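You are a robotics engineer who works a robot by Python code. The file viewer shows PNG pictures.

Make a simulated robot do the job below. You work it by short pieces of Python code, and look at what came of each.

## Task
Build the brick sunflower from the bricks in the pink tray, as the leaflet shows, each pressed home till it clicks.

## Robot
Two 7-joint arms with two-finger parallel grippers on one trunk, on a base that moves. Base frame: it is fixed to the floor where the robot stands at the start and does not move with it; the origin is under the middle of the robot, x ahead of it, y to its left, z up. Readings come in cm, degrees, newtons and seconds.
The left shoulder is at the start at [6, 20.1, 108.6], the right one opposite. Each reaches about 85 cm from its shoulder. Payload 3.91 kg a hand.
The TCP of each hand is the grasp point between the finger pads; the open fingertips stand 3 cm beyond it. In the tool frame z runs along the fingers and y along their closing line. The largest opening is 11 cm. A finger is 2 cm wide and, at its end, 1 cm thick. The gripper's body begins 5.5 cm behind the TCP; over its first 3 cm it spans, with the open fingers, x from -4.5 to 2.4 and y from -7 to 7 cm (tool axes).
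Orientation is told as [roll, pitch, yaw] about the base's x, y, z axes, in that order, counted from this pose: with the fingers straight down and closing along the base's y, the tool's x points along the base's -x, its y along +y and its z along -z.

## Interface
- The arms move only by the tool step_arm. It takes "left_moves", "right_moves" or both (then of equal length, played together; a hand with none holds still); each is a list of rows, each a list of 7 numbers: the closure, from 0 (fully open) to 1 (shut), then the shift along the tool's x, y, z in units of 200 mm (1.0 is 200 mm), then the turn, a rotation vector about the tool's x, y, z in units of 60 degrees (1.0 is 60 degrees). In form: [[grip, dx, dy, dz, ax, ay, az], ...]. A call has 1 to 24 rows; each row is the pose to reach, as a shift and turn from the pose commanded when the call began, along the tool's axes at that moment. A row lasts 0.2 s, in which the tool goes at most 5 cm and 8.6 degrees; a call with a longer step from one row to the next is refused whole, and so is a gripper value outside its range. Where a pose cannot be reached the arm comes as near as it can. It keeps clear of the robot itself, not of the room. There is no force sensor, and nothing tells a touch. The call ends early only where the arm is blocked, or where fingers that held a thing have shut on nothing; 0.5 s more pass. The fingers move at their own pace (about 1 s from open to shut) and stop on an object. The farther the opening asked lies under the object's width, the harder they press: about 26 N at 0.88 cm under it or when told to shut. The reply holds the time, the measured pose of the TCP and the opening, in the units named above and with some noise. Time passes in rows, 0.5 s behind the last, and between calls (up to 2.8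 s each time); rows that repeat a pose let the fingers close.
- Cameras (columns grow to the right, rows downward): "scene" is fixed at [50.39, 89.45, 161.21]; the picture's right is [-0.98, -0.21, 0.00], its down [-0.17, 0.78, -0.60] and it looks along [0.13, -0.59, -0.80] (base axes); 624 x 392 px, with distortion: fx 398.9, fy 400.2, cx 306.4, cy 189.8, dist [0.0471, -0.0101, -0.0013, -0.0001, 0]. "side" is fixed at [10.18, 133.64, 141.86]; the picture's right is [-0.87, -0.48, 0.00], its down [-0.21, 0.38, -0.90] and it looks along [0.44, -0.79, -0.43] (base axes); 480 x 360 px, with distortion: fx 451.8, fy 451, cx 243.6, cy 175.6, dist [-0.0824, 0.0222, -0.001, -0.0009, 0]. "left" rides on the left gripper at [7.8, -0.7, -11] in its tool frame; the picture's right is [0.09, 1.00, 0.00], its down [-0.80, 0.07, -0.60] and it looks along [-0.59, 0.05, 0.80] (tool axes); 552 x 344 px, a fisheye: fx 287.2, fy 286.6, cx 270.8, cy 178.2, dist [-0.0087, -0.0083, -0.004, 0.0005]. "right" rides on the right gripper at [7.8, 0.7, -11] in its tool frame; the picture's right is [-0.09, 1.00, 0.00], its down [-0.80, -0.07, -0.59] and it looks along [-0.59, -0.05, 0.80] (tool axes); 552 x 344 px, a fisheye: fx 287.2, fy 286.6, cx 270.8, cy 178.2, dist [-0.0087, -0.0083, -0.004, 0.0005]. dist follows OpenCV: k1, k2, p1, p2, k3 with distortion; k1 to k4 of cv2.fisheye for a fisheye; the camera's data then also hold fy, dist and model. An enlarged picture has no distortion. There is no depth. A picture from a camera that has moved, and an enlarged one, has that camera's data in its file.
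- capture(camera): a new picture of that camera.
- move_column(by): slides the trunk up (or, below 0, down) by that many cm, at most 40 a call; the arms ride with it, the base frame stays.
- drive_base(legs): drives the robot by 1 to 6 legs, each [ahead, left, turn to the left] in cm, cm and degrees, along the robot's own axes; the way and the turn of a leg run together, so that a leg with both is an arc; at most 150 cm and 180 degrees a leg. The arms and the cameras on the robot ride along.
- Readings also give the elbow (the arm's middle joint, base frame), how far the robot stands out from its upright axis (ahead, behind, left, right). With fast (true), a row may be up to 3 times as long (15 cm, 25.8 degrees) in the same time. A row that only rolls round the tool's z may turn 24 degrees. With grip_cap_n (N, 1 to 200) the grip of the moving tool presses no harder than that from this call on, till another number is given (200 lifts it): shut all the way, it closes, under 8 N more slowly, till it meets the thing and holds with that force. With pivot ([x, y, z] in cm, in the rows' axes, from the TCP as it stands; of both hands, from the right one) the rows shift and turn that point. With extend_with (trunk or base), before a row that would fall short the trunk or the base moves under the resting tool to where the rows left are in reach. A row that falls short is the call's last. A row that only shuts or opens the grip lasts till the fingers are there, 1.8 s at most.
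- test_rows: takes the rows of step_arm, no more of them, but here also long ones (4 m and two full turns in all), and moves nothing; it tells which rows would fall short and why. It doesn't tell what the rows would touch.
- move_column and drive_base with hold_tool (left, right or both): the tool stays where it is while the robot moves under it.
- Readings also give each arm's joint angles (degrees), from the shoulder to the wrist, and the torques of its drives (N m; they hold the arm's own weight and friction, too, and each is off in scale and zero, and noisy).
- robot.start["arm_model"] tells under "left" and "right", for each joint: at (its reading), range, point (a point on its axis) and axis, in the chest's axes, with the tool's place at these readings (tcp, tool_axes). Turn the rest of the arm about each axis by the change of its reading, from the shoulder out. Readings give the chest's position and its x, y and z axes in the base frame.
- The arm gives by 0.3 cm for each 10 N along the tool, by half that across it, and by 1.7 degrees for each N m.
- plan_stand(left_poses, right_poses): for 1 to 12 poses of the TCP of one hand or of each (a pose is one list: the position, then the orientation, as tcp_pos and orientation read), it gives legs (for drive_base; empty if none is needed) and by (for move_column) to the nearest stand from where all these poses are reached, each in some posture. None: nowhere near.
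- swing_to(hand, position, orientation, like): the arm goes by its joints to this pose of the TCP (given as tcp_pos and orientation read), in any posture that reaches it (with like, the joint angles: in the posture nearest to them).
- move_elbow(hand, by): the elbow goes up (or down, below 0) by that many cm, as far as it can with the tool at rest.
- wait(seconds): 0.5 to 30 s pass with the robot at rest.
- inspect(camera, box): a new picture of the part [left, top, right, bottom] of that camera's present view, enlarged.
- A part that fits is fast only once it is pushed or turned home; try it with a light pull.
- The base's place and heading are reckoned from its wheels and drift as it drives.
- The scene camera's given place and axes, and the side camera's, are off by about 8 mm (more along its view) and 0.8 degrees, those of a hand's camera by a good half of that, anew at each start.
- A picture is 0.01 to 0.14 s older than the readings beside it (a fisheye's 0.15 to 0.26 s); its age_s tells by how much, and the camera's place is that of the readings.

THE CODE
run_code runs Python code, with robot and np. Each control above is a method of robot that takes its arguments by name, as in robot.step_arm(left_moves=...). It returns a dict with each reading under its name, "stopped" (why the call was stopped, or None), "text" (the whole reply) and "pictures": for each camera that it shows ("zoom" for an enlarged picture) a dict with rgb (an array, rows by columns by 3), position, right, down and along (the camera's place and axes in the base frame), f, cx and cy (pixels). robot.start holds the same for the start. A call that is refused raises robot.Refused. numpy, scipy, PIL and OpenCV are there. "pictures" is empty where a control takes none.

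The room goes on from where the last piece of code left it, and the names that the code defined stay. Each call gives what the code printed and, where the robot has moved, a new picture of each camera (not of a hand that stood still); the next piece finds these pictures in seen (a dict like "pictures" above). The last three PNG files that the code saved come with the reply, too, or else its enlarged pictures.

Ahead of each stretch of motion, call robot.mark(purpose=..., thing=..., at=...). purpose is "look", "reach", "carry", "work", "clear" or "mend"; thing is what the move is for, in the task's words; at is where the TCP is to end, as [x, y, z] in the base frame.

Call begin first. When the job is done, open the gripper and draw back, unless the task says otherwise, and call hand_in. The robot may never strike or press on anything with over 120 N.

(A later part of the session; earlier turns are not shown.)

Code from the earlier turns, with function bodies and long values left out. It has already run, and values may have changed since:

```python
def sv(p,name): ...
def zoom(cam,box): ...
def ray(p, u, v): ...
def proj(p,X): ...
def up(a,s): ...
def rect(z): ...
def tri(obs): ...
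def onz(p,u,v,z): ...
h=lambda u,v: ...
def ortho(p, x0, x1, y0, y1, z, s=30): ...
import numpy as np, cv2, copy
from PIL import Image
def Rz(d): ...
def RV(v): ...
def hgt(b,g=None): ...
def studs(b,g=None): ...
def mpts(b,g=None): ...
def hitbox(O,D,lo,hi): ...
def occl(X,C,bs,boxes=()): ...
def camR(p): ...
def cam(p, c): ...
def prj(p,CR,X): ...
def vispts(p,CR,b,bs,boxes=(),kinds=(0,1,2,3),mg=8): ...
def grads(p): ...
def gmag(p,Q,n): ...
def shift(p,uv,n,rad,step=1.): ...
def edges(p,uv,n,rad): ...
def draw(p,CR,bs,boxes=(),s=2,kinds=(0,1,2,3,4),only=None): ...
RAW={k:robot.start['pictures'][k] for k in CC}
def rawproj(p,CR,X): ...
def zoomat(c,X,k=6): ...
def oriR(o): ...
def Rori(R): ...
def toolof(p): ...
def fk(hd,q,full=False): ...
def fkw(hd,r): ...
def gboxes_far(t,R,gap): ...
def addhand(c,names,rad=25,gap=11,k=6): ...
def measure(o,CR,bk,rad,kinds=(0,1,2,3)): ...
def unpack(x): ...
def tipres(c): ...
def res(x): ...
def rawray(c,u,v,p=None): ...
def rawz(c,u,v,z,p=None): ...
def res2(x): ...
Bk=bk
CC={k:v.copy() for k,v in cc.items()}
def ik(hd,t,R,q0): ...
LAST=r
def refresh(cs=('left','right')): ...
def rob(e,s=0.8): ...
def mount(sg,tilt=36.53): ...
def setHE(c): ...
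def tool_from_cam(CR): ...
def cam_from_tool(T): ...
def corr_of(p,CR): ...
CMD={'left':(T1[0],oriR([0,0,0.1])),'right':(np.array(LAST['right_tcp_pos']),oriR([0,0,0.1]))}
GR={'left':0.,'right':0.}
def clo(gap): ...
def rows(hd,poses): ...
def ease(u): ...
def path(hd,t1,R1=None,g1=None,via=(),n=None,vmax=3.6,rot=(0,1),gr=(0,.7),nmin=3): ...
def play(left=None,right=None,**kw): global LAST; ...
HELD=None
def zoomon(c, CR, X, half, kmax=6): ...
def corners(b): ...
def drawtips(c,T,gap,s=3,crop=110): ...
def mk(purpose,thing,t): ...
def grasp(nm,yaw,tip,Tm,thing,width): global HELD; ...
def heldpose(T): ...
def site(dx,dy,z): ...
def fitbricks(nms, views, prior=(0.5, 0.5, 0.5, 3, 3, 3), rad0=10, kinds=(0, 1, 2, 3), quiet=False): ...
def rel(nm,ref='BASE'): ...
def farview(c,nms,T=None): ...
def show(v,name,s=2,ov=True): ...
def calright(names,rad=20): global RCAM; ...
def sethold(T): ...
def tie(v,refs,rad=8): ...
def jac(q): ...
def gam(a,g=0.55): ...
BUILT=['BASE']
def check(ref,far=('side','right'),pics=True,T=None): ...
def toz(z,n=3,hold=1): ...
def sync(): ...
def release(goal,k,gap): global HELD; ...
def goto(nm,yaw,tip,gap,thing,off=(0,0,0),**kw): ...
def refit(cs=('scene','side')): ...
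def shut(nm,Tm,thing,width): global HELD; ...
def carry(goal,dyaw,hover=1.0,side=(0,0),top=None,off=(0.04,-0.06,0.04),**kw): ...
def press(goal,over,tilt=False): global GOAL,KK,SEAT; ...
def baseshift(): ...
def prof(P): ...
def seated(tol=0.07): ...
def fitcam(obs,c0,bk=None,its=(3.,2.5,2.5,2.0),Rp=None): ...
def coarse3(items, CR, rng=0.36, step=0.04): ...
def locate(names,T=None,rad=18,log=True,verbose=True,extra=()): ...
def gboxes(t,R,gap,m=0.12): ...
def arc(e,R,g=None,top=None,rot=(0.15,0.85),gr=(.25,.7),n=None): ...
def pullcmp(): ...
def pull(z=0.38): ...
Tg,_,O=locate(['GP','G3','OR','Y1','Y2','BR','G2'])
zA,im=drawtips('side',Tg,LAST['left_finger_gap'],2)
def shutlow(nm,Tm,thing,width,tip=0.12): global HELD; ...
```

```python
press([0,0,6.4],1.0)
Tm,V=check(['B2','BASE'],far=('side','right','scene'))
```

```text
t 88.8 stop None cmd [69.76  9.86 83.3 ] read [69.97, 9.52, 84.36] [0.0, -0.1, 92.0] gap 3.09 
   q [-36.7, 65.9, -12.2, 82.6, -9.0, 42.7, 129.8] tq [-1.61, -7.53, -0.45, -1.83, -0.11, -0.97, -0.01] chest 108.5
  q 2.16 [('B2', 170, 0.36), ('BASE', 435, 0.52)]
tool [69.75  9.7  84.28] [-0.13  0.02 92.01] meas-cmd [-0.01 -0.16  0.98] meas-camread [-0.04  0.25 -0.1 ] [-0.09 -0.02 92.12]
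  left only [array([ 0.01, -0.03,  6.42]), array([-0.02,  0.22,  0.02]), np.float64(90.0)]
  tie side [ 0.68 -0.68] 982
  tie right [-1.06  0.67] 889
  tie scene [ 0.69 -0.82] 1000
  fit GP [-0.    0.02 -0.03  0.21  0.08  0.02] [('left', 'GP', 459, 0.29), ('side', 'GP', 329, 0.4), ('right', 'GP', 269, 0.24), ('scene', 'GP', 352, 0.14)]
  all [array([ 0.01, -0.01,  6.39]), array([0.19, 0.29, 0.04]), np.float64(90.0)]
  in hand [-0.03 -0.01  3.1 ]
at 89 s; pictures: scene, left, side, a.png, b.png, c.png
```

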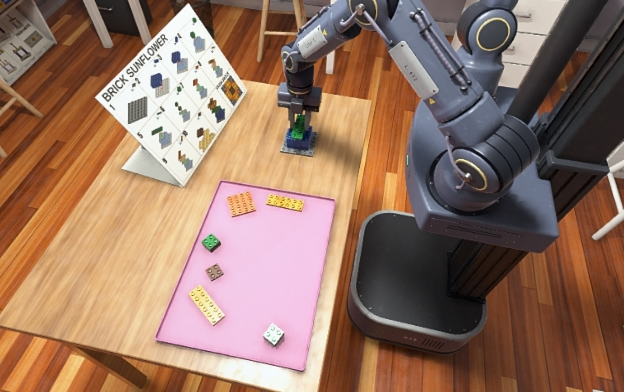

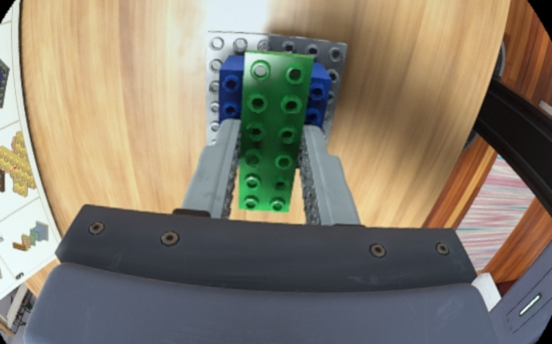

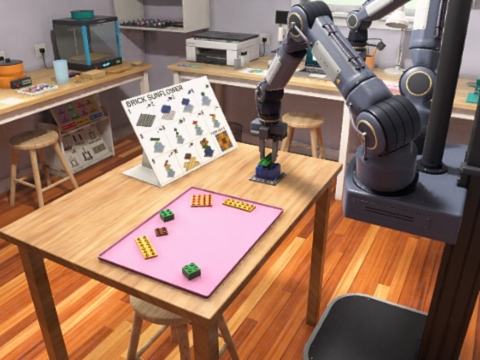

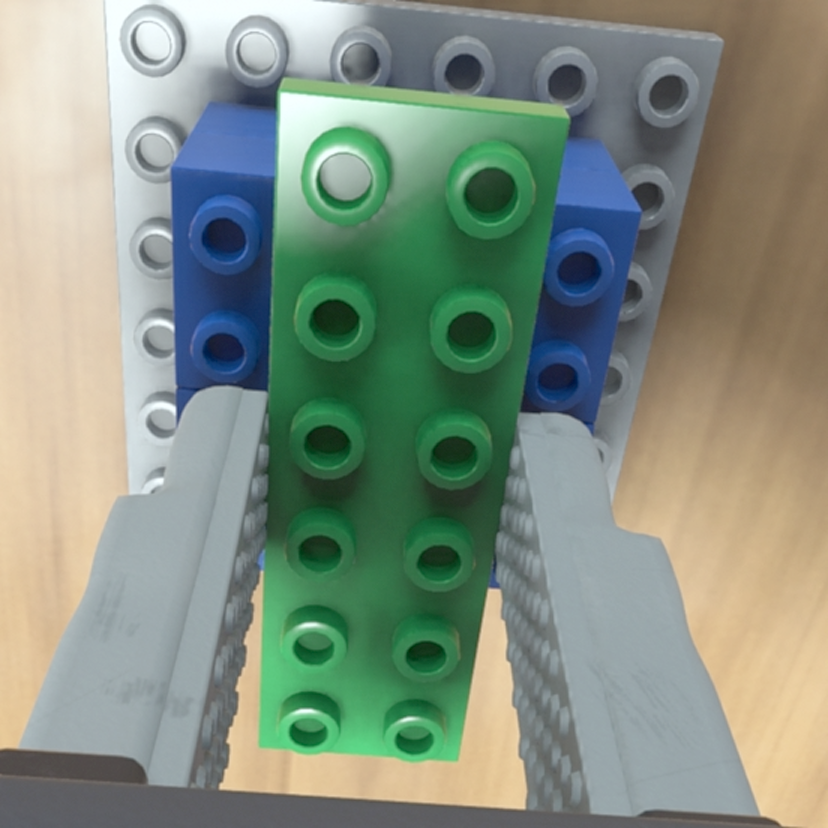

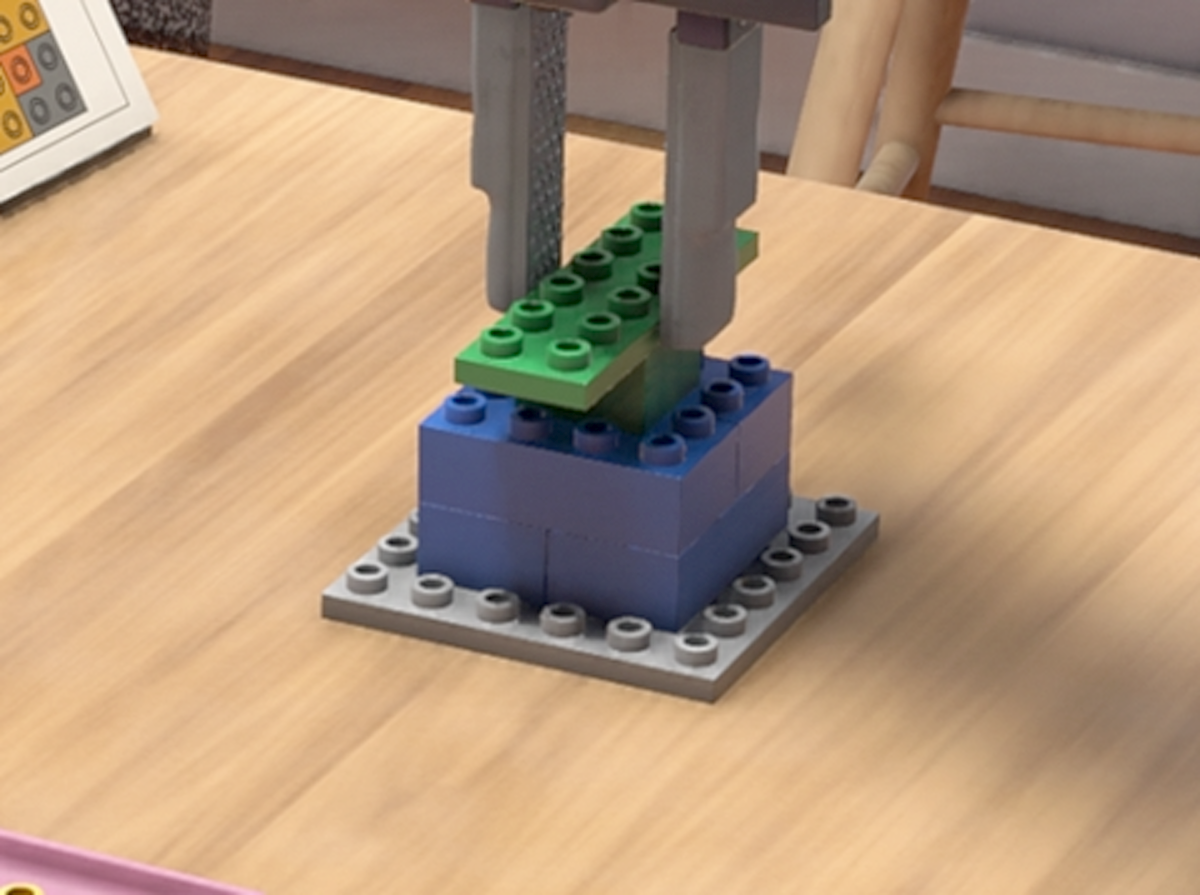

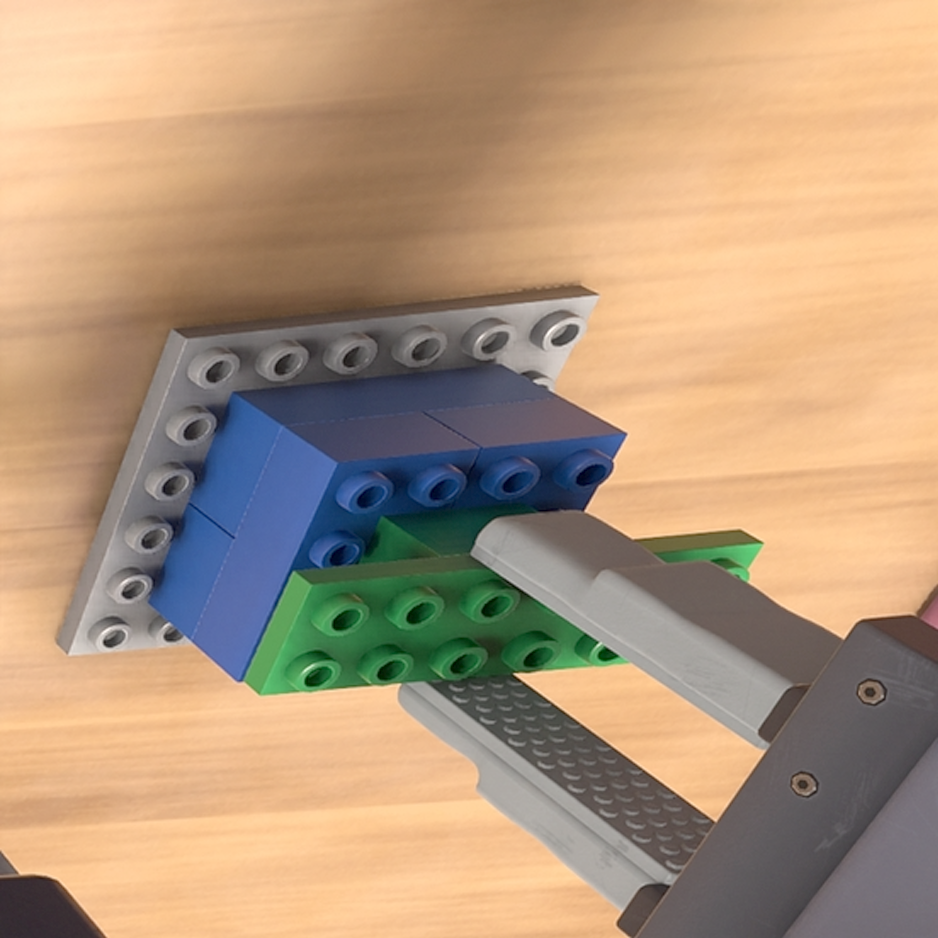

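```python
seated();pull(0.33)
release(GOAL,KK,5.0)
goto('G3',Bk['G3']['yaw']+90,0.72,5.0,'second green 2x2 brick',off=(-0.04,0,0.12),top=CMD['left'][0][2]+7)
Tg,_,O=locate(['G3','OR','Y1','Y2','BR','G2'])
V=refit(('side',))
print('tray far rim',rawz('scene',221,182,76),rawz('scene',156,340,76))
z=zoomon('scene',cam(RAW['scene'],CC['scene']),corners(Bk['G2']),5);CRs=cam(RAW['scene'],CC['scene'])
zz=dict(z,position=CRs[0],right=CRs[1][:,0],down=CRs[1][:,1],along=CRs[1][:,2]);Image.fromarray(ortho(zz,78,90,42,54,76.0,50)[0]).save('a.png')
```

```text
tie side [ 0.69 -0.68] 518
  tie side [ 0.54 -0.74] 317
t 89.8 stop None cmd [69.76  9.86 84.63] read [69.89, 9.54, 84.74] [0.0, -0.2, 92.1] gap 3.09 
   q [-37.1, 65.2, -12.5, 83.3, -8.9, 42.8, 130.0] tq [-5.05, -16.58, 0.52, -5.11, 0.1, 0.01, 0.02] chest 108.45
  tie side [ 1.02 -5.16] 518
  tie side [ 0.97 -5.62] 322
plate, part rose [0.28 0.3 ]
t 90.9 stop None cmd [69.76  9.86 84.24] read [69.9, 9.52, 84.47] [-0.1, 0.2, 92.2] gap 4.96 
   q [-36.7, 65.4, -12.3, 83.4, -8.8, 42.1, 129.7] tq [-4.94, -15.98, 0.69, -4.98, 0.08, -0.07, 0.01] chest 108.46
t 96.5 stop None cmd [61.99 65.66 78.82] read [62.22, 65.4, 78.99] [0.0, 0.3, 66.3] gap 4.96 
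   q [38.4, 45.7, -7.1, 89.1, -17.5, 33.1, 37.3] tq [-4.14, -16.56, 0.93, -3.56, 0.06, -0.08, 0.02] chest 108.62
  q 2.51 [('G3', 184, 0.56), ('Y2', 466, 0.18), ('BR', 86, 0.74)]
tool [61.96 65.65 78.81] [ 0.03  0.33 66.43] meas-cmd [-0.03 -0.01 -0.01] meas-camread [-0.34  0.32 -0.06] [ 0.08  0.4  66.37]
  fit BASE [ 0.02 -0.01  0.    0.    0.    0.14] [('side', 'BASE', 516, 0.37), ('side', 'B1', 28, 0.9), ('side', 'B3', 61, 0.48), ('side', 'B4', 236, 0.38), ('side', 'B2', 108, 0.36), ('side', 'G1', 32, 0.29), ('side', 'GP', 486, 0.36)]
base [69.77  9.72 74.79] 2.02
tray far rim [86.7 29.9 76. ] [85.3 71.9 76. ]
at 97 s; pictures: scene, left, side, pull.png, a.png
```

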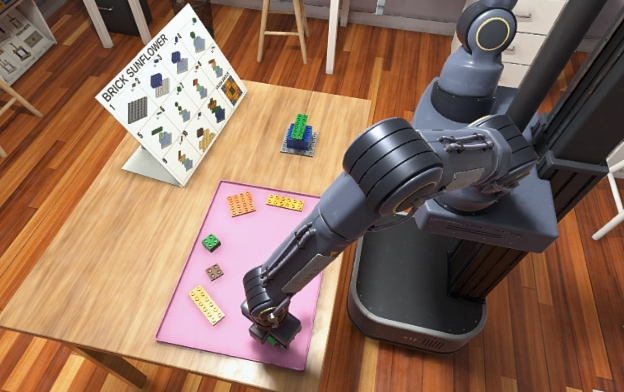

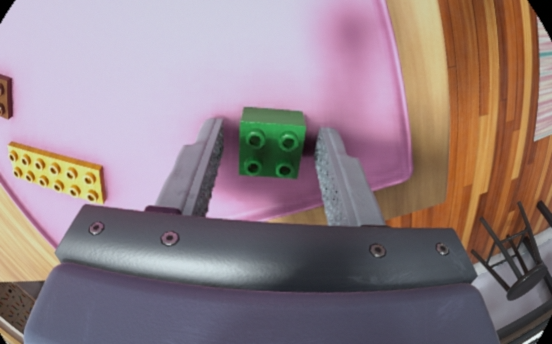

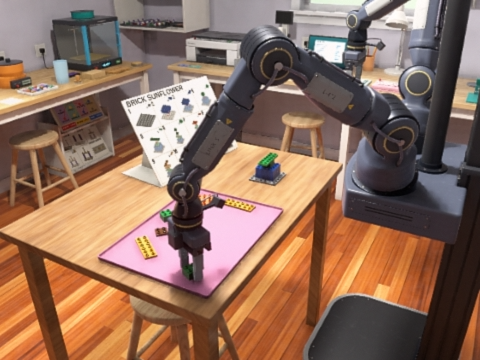

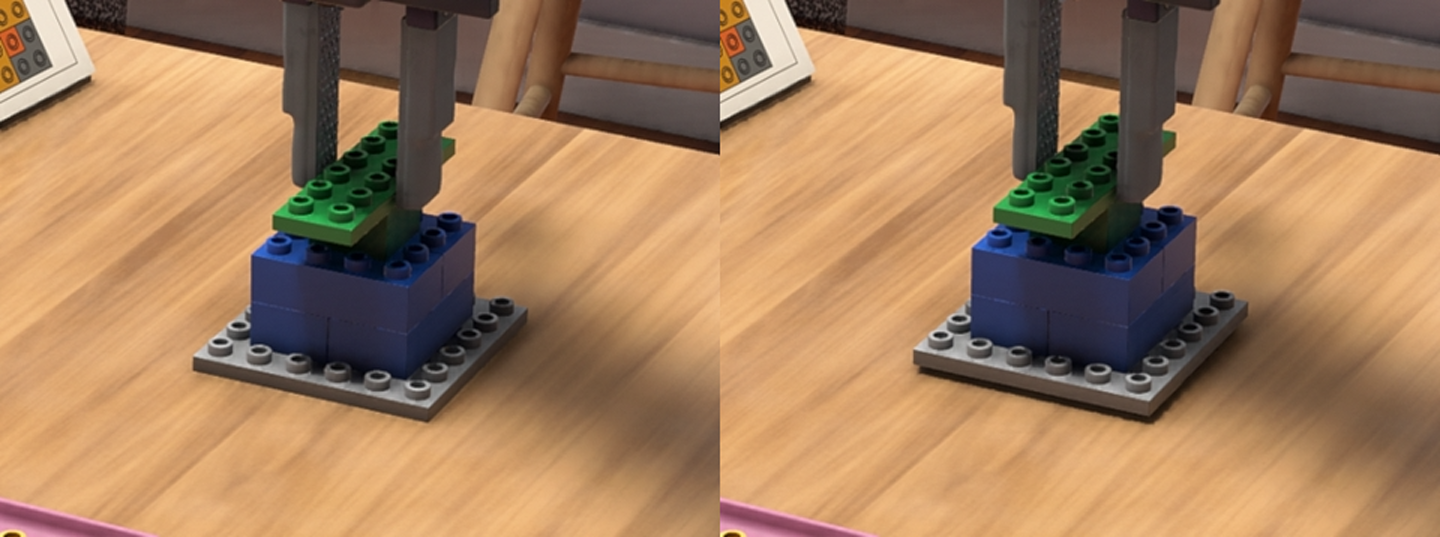

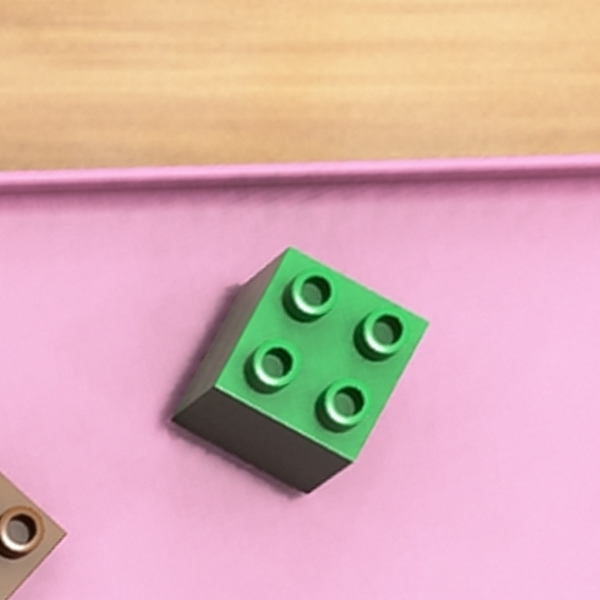

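```python
shut('G3',Tg,'second green 2x2 brick',3.2)
carry([0,0,7.04],90,off=(0,-0.17,0.03),top=94)
Tm,V=check(['GP','B2','BASE'],T=CMD['left'],far=('side','right','scene'),pics=False)
show(V[1],'a.png',2,ov=False)
```

```text
t 97.6 stop None cmd [61.99 65.66 78.82] read [62.32, 65.22, 78.88] [0.0, 0.3, 66.3] gap 3.07 
   q [38.5, 45.6, -7.0, 89.2, -17.5, 33.1, 37.2] tq [-3.69, -15.13, 0.98, -3.83, 0.06, -0.09, 0.0] chest 108.62
  held [-0.03  0.    3.59]
t 103.2 stop None cmd [69.77  9.86 86.39] read [69.98, 9.41, 86.51] [-0.1, -0.1, 92.1] gap 3.07 
   q [-35.2, 62.6, -8.9, 83.4, -13.2, 45.3, 132.7] tq [-4.53, -16.44, 1.03, -4.88, 0.09, -0.1, -0.05] chest 108.59
  q 2.19 [('GP', 253, 0.5), ('B2', 197, 0.33), ('BASE', 447, 0.53)]
tool [69.74  9.59 86.44] [-0.04  0.09 92.18] meas-cmd [-0.03 -0.27  0.05] meas-camread [-0.12  0.1  -0.02] [ 0.09  0.01 92.12]
  left only [array([-0.02, -0.07,  8.08]), array([ 0.51, -0.18,  0.13]), np.float64(0.0)]
  tie side [ 0.02 -0.06] 1282
  tie right [ 2.04 -0.25] 1155
  tie scene [0.03 0.78] 1351
  fit G3 [-0.    0.02 -0.03 -0.09  0.08  0.01] [('left', 'G3', 161, 0.56), ('side', 'G3', 129, 0.97), ('right', 'G3', 116, 0.35), ('scene', 'G3', 144, 1.0)]
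  all [array([-0.02, -0.05,  8.05]), array([ 0.43, -0.09,  0.14]), np.float64(0.0)]
  in hand [-0.08 -0.01  3.59]
at 103 s; pictures: scene, left, side, a.png
```

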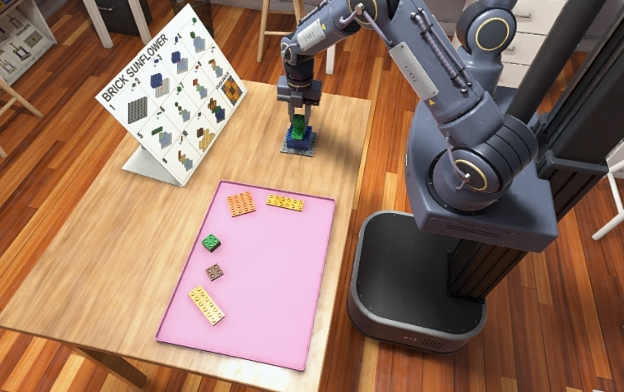

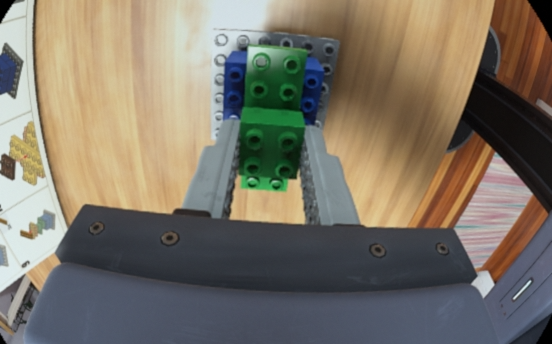

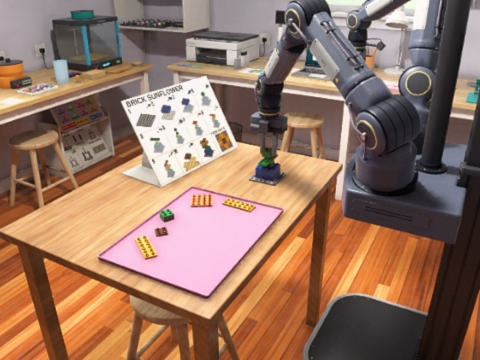

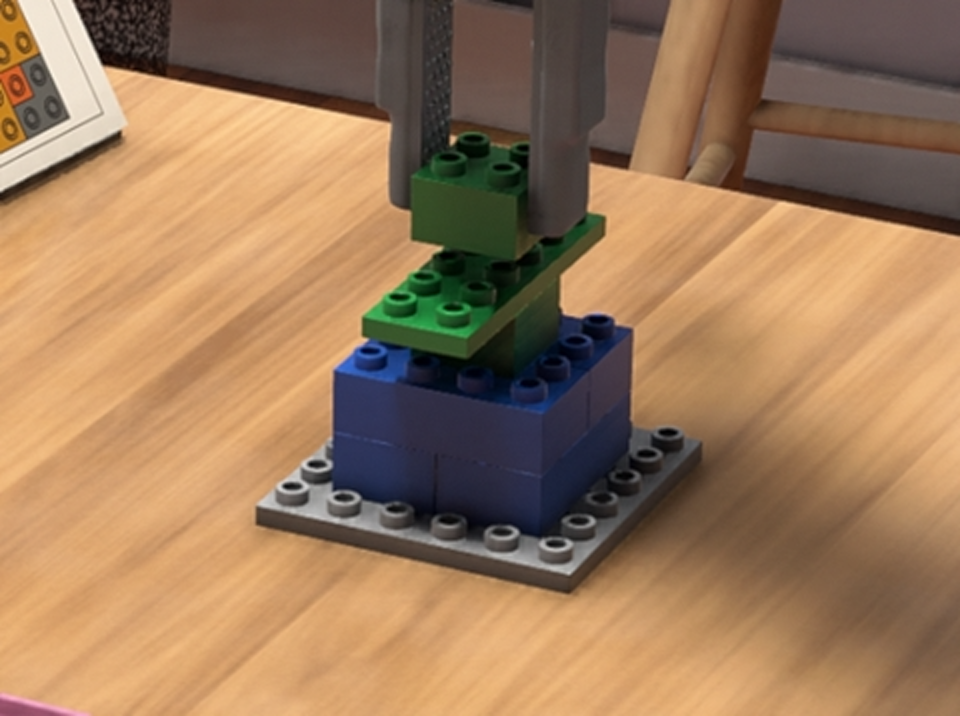

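```python
press([0,0,7.04],1.0)
Tm,V=check(['GP','B2','BASE'],far=('side','right','scene'),pics=False);seated()
pull(0.35)
release(GOAL,KK,4.5)
goto('G2',Bk['G2']['yaw']+90,0.75,4.5,'third green 2x2 brick',off=(0,-0.03,0.05),top=CMD['left'][0][2]+8)
Tg,_,O=locate(['G2','OR','Y1','Y2','BR'])
V=refit(('side',))
```

```text
t 105.1 stop None cmd [69.79  9.91 84.38] read [70.0, 9.53, 85.94] [0.0, 0.0, 91.5] gap 3.05 
   q [-34.7, 63.7, -8.8, 82.9, -13.2, 44.7, 132.0] tq [-1.82, -3.2, -0.11, -1.49, 0.06, -1.6, 0.06] chest 108.51
  q 2.2 [('GP', 248, 0.49), ('B2', 199, 0.33), ('BASE', 447, 0.55)]
tool [69.74  9.81 85.83] [-0.02  0.19 91.62] meas-cmd [-0.04 -0.1   1.45] meas-camread [-0.16  0.25 -0.06] [ 0.08  0.07 91.61]
  left only [array([-0.01,  0.14,  7.49]), array([-0.13, -0.02, -0.44]), np.float64(-0.0)]
  tie side [-0.07  0.3 ] 1198
  tie right [-0.78  1.55] 1112
  tie scene [0.36 0.48] 1315
  fit G3 [-0.    0.03 -0.04  0.17  0.04  0.04] [('left', 'G3', 160, 0.57), ('side', 'G3', 134, 0.42), ('right', 'G3', 113, 0.47), ('scene', 'G3', 146, 0.23)]
  all [array([-0.01,  0.16,  7.45]), array([ 0.04,  0.02, -0.41]), np.float64(-0.0)]
  in hand [-0.08 -0.    3.58]
Traceback (most recent call last):
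  File "code45", line 3, in <module>
    Tm,V=check(['GP','B2','BASE'],far=('side','right','scene'),pics=False);seated()
                                                                           ~~~~~~^^
  File "code30", line 3, in seated
    t,rv,k=rel(HELD['b']);assert np.abs(t-GOAL).max()<tol and np.abs(rv).max()<1.2,('not seated',t,rv)
                                 ^^^^^^^^^^^^^^^^^^^^^^^^^^^^^^^^^^^^^^^^^^^^^^^^^
AssertionError: ('not seated', array([-0.01394576,  0.16356862,  7.4542932 ]), array([ 0.04146987,  0.01542399, -0.40531915]))
at 105 s; pictures: scene, left, side, 440_zoom.png, 442_zoom.png, 443_zoom.png
```

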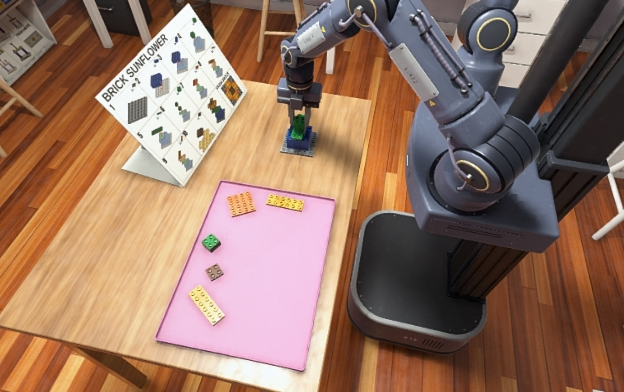

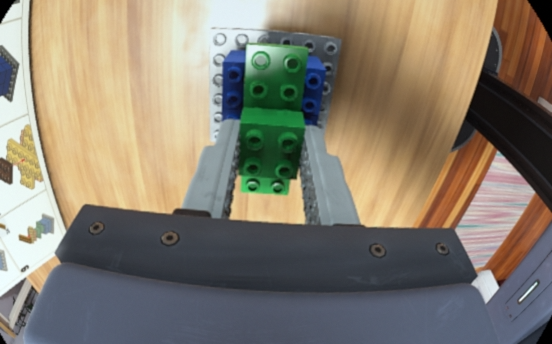

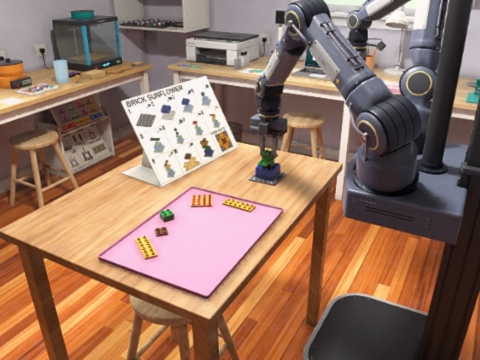

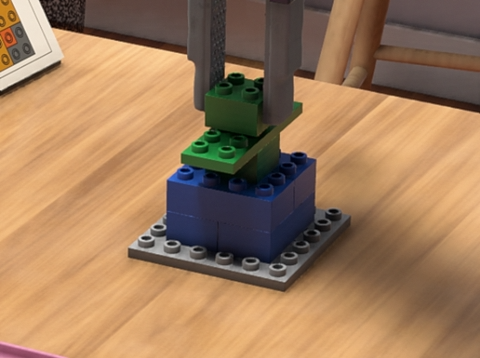

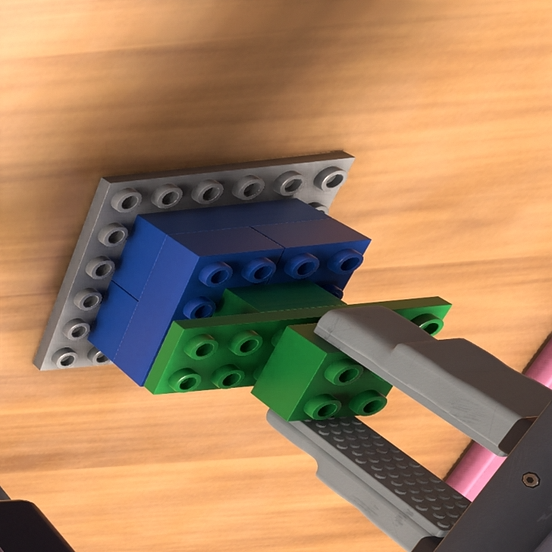

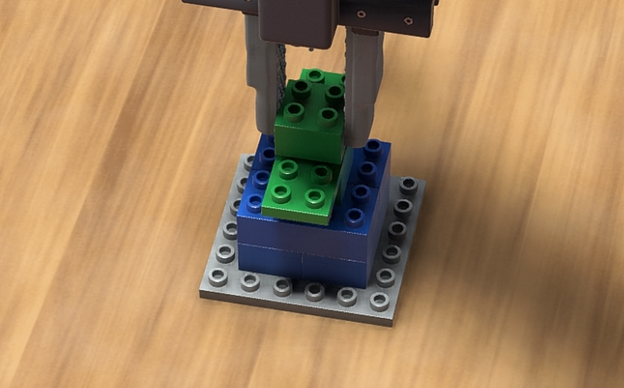

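```python
mk('mend','second green 2x2 brick',SEAT+[0,-0.13,0.7])
t0,R=CMD['left'];e=SEAT+[0.01,-0.13,0.7];R2=Rz(0.2)@R
play([(SEAT+[0,0,-0.3],R,1.),(SEAT+[0,0,0.4],R,1.),(SEAT+[0,-0.05,0.7],R2,1.),(e,R2,1.),(e,R2,1.)])
Tm,V=check(['GP','B2','BASE'],far=('side','right','scene'),pics=False);show(V[1],'a.png',1,ov=False)
```

```text
t 106.2 stop None cmd [69.8   9.78 86.08] read [69.93, 9.49, 86.2] [0.1, 0.0, 92.1] gap 3.03 
   q [-35.3, 63.1, -9.2, 83.2, -12.8, 45.1, 132.4] tq [-4.49, -15.7, 1.17, -5.19, 0.12, -0.02, -0.03] chest 108.5
  q 2.23 [('GP', 251, 0.49), ('B2', 192, 0.35), ('BASE', 445, 0.57)]
tool [69.76  9.69 86.09] [ 0.03  0.05 92.12] meas-cmd [-0.04 -0.09  0.02] meas-camread [-0.23  0.18 -0.15] [ 0.14 -0.03 92.03]
  left only [array([-0.  ,  0.03,  7.75]), array([-0.09,  0.06,  0.06]), np.float64(0.0)]
  tie side [-0.1  -0.11] 1226
  tie right [ 1.55 -0.76] 1122
  tie scene [0.29 0.36] 1316
  fit G3 [-0.    0.01 -0.01  0.02  0.04 -0.04] [('left', 'G3', 160, 0.45), ('side', 'G3', 128, 0.6), ('right', 'G3', 113, 0.62), ('scene', 'G3', 151, 0.62)]
  all [array([-0.  ,  0.03,  7.74]), array([-0.07,  0.1 ,  0.03]), np.float64(0.0)]
  in hand [-0.07 -0.01  3.56]
at 106 s; pictures: scene, left, side, a.png
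```

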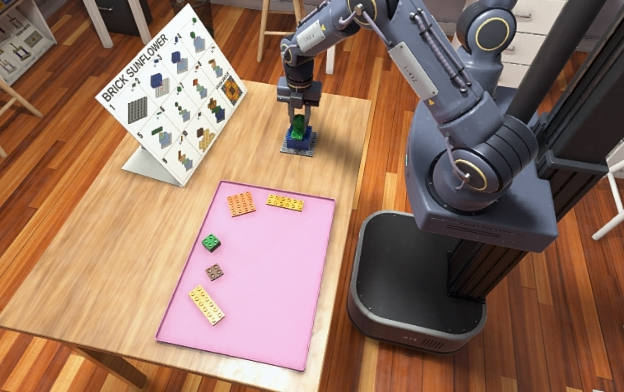

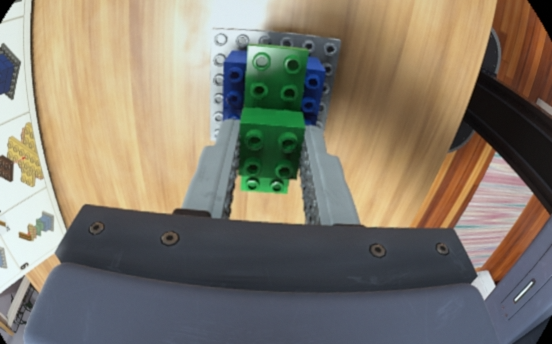

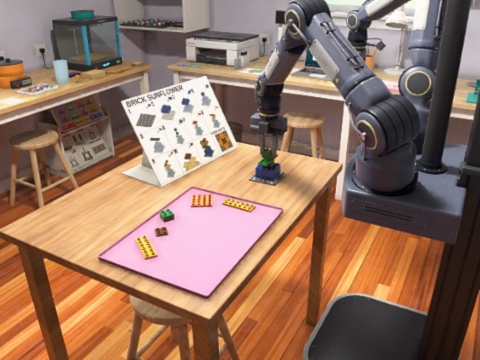

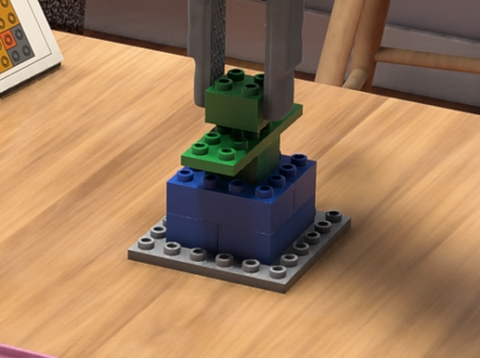

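```python
def press(goal,over,tilt=False):
    global SEAT,GOAL,KK
    t,rv,k=rel(HELD['b']);B=Bk['BASE'];d=B['R']@(np.array(goal)-t);GOAL=goal;KK=k
    assert np.linalg.norm(d[:2])<0.7 and np.abs(rv).max()<2.5,(d,rv)
    t0,Rc=CMD['left'];dR=RV(-(B['R']@rv)) if tilt else Rz(-rv[2]);R=dR@Rc
    d=d+Rc@HELD['t']-R@HELD['t']
    SEAT=t0+d;g=GR['left'];h0=-d[2]
    mk('work',HELD['thing'],SEAT)
    zs_=([h0-0.5*(h0-0.6)] if h0>0.85 else [])+[0.6,0.4,0.2]+list(np.linspace(-0.1,-over,max(2,int(np.ceil(over/0.3)))))+[-over]
    play([(SEAT+[0,0,z],R,g) for z in zs_])
press([0,0,7.04],1.0)
Tm,V=check(['GP','B2','BASE'],far=('side','right','scene'),pics=False);seated()
pull(0.35)
release(GOAL,KK,4.5)
goto('G2',Bk['G2']['yaw']+90,0.75,4.5,'third green 2x2 brick',off=(0,-0.03,0.05),top=CMD['left'][0][2]+8)
Tg,_,O=locate(['G2','OR','Y1','Y2','BR'])
V=refit(('side',))
```

```text
t 107.9 stop None cmd [69.8   9.75 84.38] read [70.02, 9.36, 85.63] [0.0, 0.0, 92.0] gap 3.03 
   q [-35.1, 64.3, -9.3, 82.6, -12.7, 44.4, 132.3] tq [-1.85, -6.74, 0.07, -1.39, 0.1, -0.62, -0.01] chest 108.57
  q 2.36 [('GP', 262, 0.46), ('B2', 197, 0.32), ('BASE', 437, 0.54)]
tool [69.77  9.63 85.42] [-0.08  0.   92.12] meas-cmd [-0.04 -0.12  1.04] meas-camread [-0.42  0.24 -0.07] [ 0.05 -0.08 92.05]
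  left only [array([ 0.01, -0.03,  7.07]), array([-0.03, -0.09,  0.04]), np.float64(0.0)]
  tie side [-1.04 -0.24] 1187
  tie right [-1.28  2.13] 1094
  tie scene [-0.99 -0.27] 1310
  fit G3 [-0.01  0.01 -0.02  0.04  0.21  0.11] [('left', 'G3', 160, 0.53), ('side', 'G3', 132, 0.43), ('right', 'G3', 112, 0.33), ('scene', 'G3', 151, 0.28)]
  all [array([ 0.  , -0.01,  7.04]), array([0.02, 0.12, 0.15]), np.float64(0.0)]
  in hand [-0.08 -0.    3.58]
  tie side [-1.06 -0.12] 518
  tie side [-1.19 -0.32] 128
t 108.9 stop None cmd [69.8   9.75 85.73] read [69.94, 9.5, 85.84] [0.1, 0.0, 92.1] gap 3.03 
   q [-35.3, 63.6, -9.4, 83.2, -12.5, 44.6, 132.2] tq [-5.57, -16.59, 1.12, -5.54, 0.1, 0.03, 0.02] chest 108.57
  tie side [-0.76 -4.15] 518
  tie side [-1.25 -4.76] 131
plate, part rose [0.25 0.28]
t 110.0 stop None cmd [69.8   9.75 85.32] read [70.01, 9.46, 85.41] [0.2, 0.0, 92.1] gap 4.45 
   q [-35.2, 64.2, -9.5, 82.9, -12.5, 44.3, 132.2] tq [-5.01, -16.15, 0.97, -5.03, 0.08, -0.03, 0.0] chest 108.59
t 115.4 stop None cmd [82.5  48.17 78.92] read [82.83, 47.8, 78.99] [0.0, 0.3, 61.3] gap 4.45 
   q [14.0, 65.6, -3.5, 59.7, -20.5, 51.3, 58.6] tq [-6.48, -18.68, 1.41, -4.97, 0.05, -0.11, 0.05] chest 108.58
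  q 3.15 [('G2', 188, 0.37)]
tool [82.42 48.23 78.88] [ 0.02  0.39 61.37] meas-cmd [-0.07  0.06 -0.04] meas-camread [-0.25  0.57 -0.03] [ 0.01  0.39 61.47]
  fit BASE [0.03 0.05 0.   0.   0.   0.05] [('side', 'BASE', 512, 0.36), ('side', 'B1', 27, 0.91), ('side', 'B3', 60, 0.56), ('side', 'B4', 239, 0.45), ('side', 'B2', 107, 0.41), ('side', 'G1', 31, 0.24), ('side', 'GP', 230, 0.34), ('side', 'G3', 202, 0.36)]
base [69.8   9.77 74.79] 2.07
at 115 s; pictures: scene, left, side, pull.png
```

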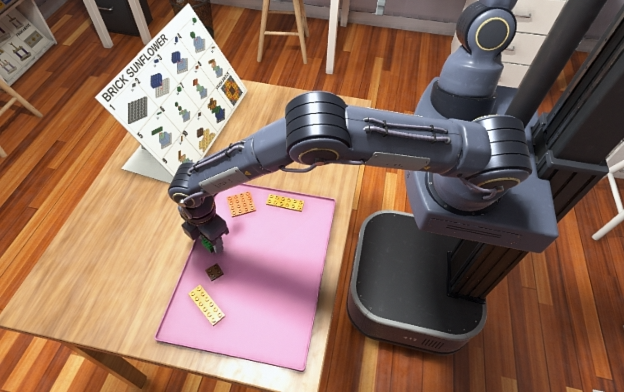

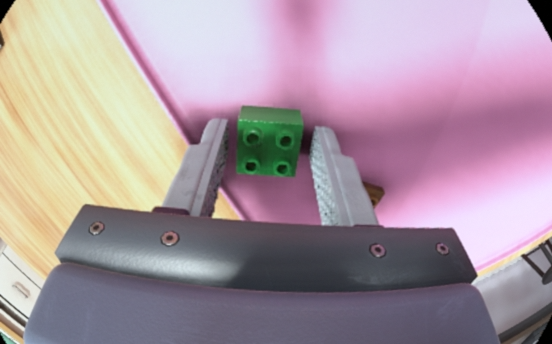

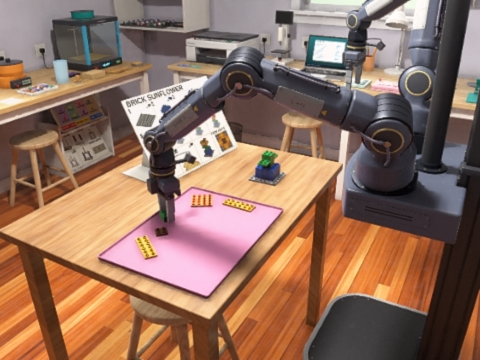

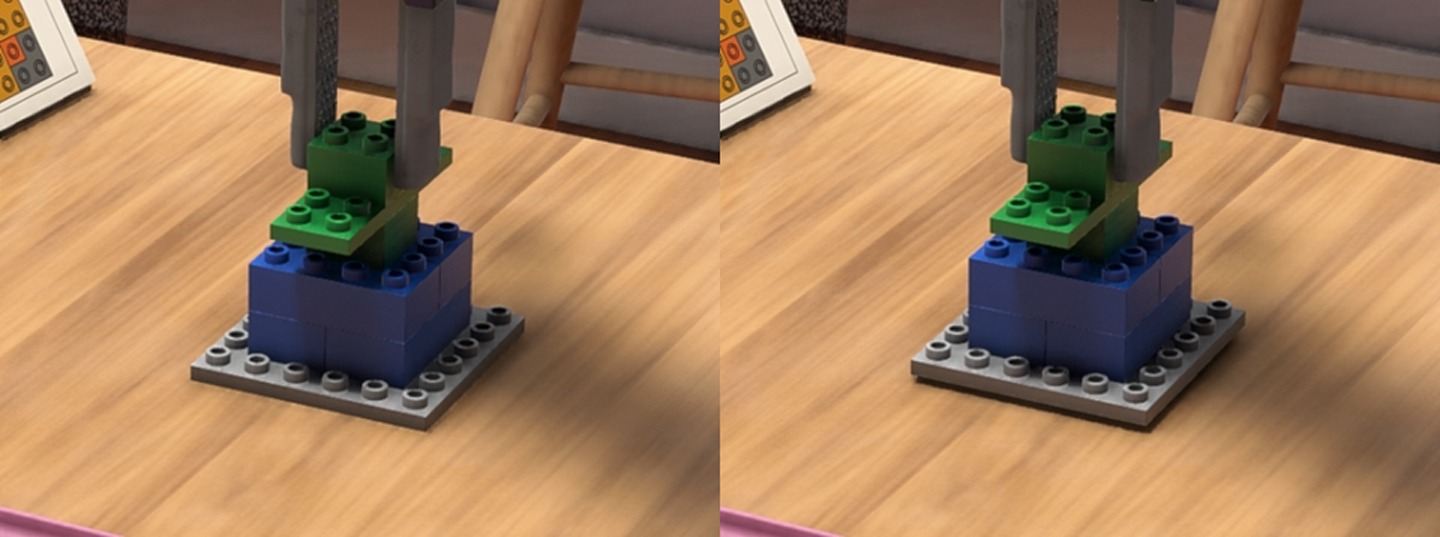

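```python
def creep(dz,n=3):
    t0,R=CMD['left'];play([(t0+[0,0,-dz*f],R,GR['left']) for f in (0.45,0.8,1.0)]);heldpose(CMD['left'])
shut('G2',Tg,'third green 2x2 brick',3.2)
carry([0,0,8.96],90,hover=1.6,off=(-0.03,-0.11,0.03),top=96);creep(0.85)
Tm,V=check(['GP','B2','BASE','G3'],T=CMD['left'],far=('side','right','scene'),pics=False)
show(V[1],'a.png',2,ov=False)
```

```text
t 116.4 stop None cmd [82.5  48.17 78.92] read [82.83, 47.9, 78.98] [0.1, 0.5, 61.3] gap 3.07 
   q [14.1, 65.9, -3.5, 59.3, -20.5, 51.6, 58.5] tq [-6.41, -18.52, 1.62, -5.28, 0.09, -0.05, 0.0] chest 108.58
  held [0.02 0.   3.66]
t 121.9 stop None cmd [69.83  9.89 88.98] read [69.86, 9.64, 89.22] [0.1, 0.2, 91.6] gap 3.07 
   q [-35.5, 59.6, -8.2, 83.5, -13.2, 48.1, 132.1] tq [-4.59, -15.99, 0.96, -5.19, 0.06, -0.14, -0.03] chest 108.6
t 123.0 stop None cmd [69.83  9.89 88.13] read [70.02, 9.61, 88.2] [0.1, 0.2, 91.6] gap 3.07 
   q [-35.2, 60.7, -8.4, 83.4, -13.2, 47.1, 132.1] tq [-5.34, -16.27, 1.16, -4.94, 0.08, -0.07, 0.03] chest 108.6
  q 2.22 [('GP', 171, 0.63), ('B2', 195, 0.42), ('BASE', 481, 0.54), ('G3', 29, 1.07)]
tool [69.86  9.82 88.1 ] [ 0.05  0.39 91.77] meas-cmd [ 0.03 -0.08 -0.04] meas-camread [-0.14  0.37 -0.12] [ 0.21  0.3  91.77]
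  left only [array([0.07, 0.07, 9.69]), array([-0.01, -0.04, -0.31]), np.float64(-0.0)]
  tie side [ 0.01 -0.07] 1332
  tie right [0.86 0.25] 1226
  tie scene [-0.12  0.26] 1384
  fit G2 [-0.    0.01 -0.01  0.09  0.11  0.02] [('left', 'G2', 150, 0.41), ('side', 'G2', 132, 0.39), ('right', 'G2', 115, 0.33), ('scene', 'G2', 143, 0.26)]
  all [array([0.07, 0.08, 9.69]), array([ 0.09,  0.07, -0.29]), np.float64(-0.0)]
  in hand [-0.06 -0.01  3.62]
at 123 s; pictures: scene, left, side, a.png
```

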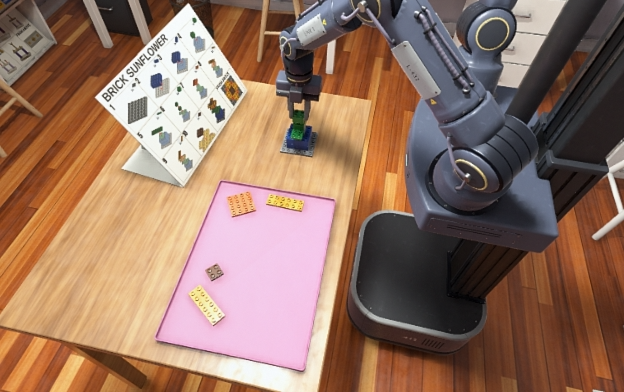

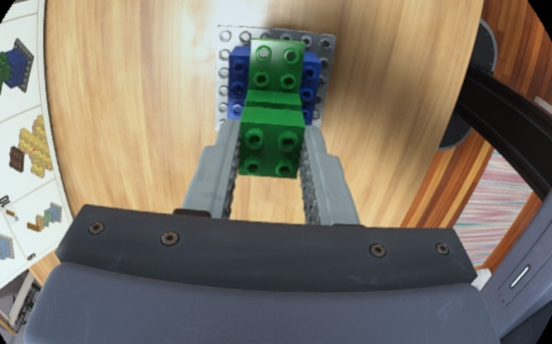

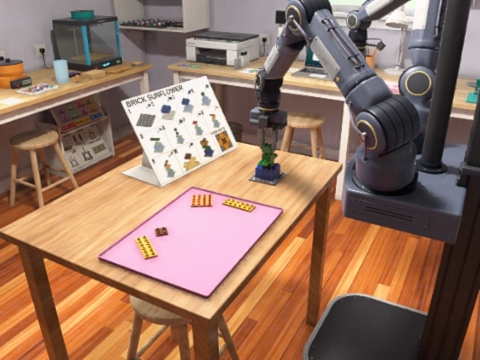

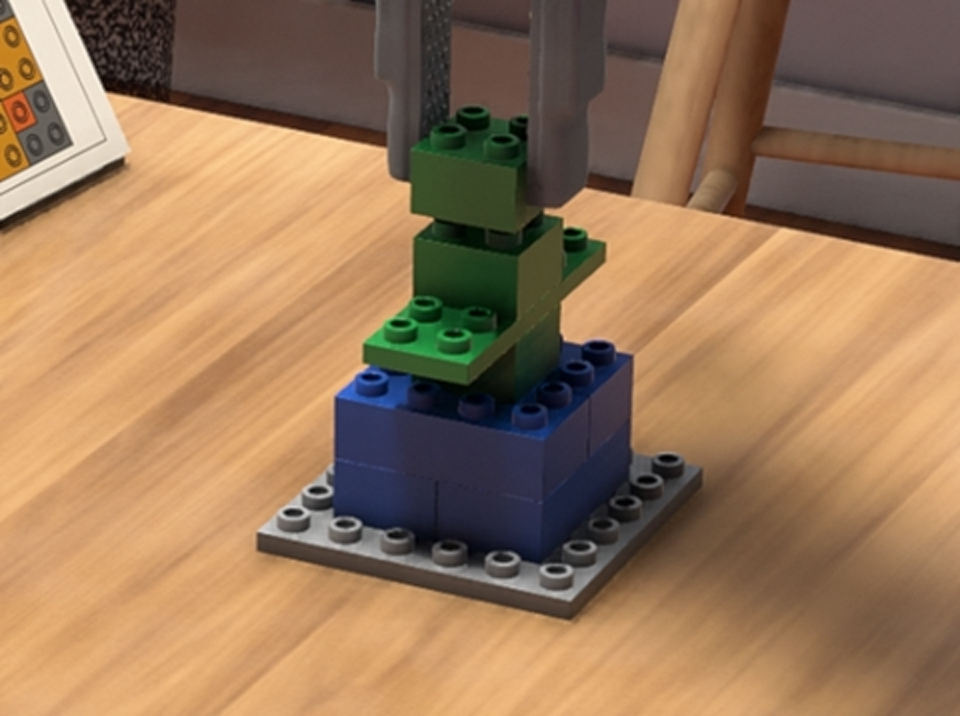

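```python
press([0,0,8.96],1.0)
Tm,V=check(['GP','B2','BASE'],far=('side','right','scene'),pics=False);seated()
pull(0.35)
release(GOAL,KK,5.0)
goto('OR',Bk['OR']['yaw']+90,0.4,7.8,'orange 4x4 plate',off=(-0.03,0,0.02),top=CMD['left'][0][2]+7)
Tg,_,O=locate(['OR','Y1','Y2','BR'])
```

```text
t 124.7 stop None cmd [69.77  9.81 86.41] read [69.98, 9.52, 87.56] [0.1, 0.2, 92.2] gap 3.07 
   q [-35.2, 61.9, -8.7, 83.0, -12.9, 46.5, 132.5] tq [-2.56, -6.68, 0.65, -1.82, 0.23, -0.98, 0.01] chest 108.61
  q 2.01 [('GP', 214, 0.54), ('B2', 191, 0.41), ('BASE', 474, 0.55)]
tool [69.81  9.71 87.38] [ 0.02  0.27 92.05] meas-cmd [ 0.04 -0.1   0.98] meas-camread [-0.21  0.27 -0.05] [ 0.15  0.18 92.35]
  left only [array([ 0.01, -0.03,  9.  ]), array([ 0.15, -0.01, -0.01]), np.float64(-0.0)]
  tie side [ 0.7  -0.14] 1272
  tie right [-0.81  0.23] 1186
  tie scene [0.64 0.29] 1372
  fit G2 [-0.01  0.03 -0.03  0.21  0.18  0.06] [('left', 'G2', 161, 0.57), ('side', 'G2', 132, 0.34), ('right', 'G2', 115, 0.45), ('scene', 'G2', 140, 0.2)]
  all [array([ 0.01, -0.01,  8.97]), array([0.37, 0.16, 0.05]), np.float64(0.0)]
  in hand [-0.07  0.    3.62]
  tie side [ 0.74 -0.15] 518
  tie side [ 0.43 -0.41] 133
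t 125.7 stop None cmd [69.77  9.81 87.76] read [69.99, 9.48, 87.8] [0.2, 0.2, 92.2] gap 3.07 
   q [-35.5, 61.2, -8.8, 83.4, -12.7, 46.7, 132.5] tq [-5.1, -16.52, 1.17, -5.13, 0.11, -0.08, -0.01] chest 108.65
  tie side [ 1.41 -5.07] 518
  tie side [ 1.03 -5.66] 136
plate, part rose [0.31 0.33]
t 126.7 stop None cmd [69.77  9.81 87.35] read [69.92, 9.43, 87.5] [0.2, 0.2, 92.2] gap 5.03 
   q [-35.5, 61.6, -8.8, 83.4, -12.7, 46.4, 132.5] tq [-5.07, -15.58, 1.12, -5.37, 0.09, -0.01, 0.0] chest 108.67
t 130.5 stop None cmd [79.39 35.19 78.6 ] read [79.63, 34.81, 78.77] [0.3, -0.2, 121.8] gap 7.85 
   q [-5.7, 65.7, -16.0, 74.1, -8.3, 41.2, 127.1] tq [-6.1, -17.59, 0.55, -4.53, 0.04, -0.14, -0.04] chest 108.54
  q 2.62 [('OR', 609, 0.35), ('Y1', 251, 0.2)]
tool [79.36 35.15 78.67] [  0.27   0.02 122.  ] meas-cmd [-0.03 -0.04  0.07] meas-camread [-0.2   0.34 -0.02] [  0.29   0.02 121.93]
at 131 s; pictures: scene, left, side, pull.png
```

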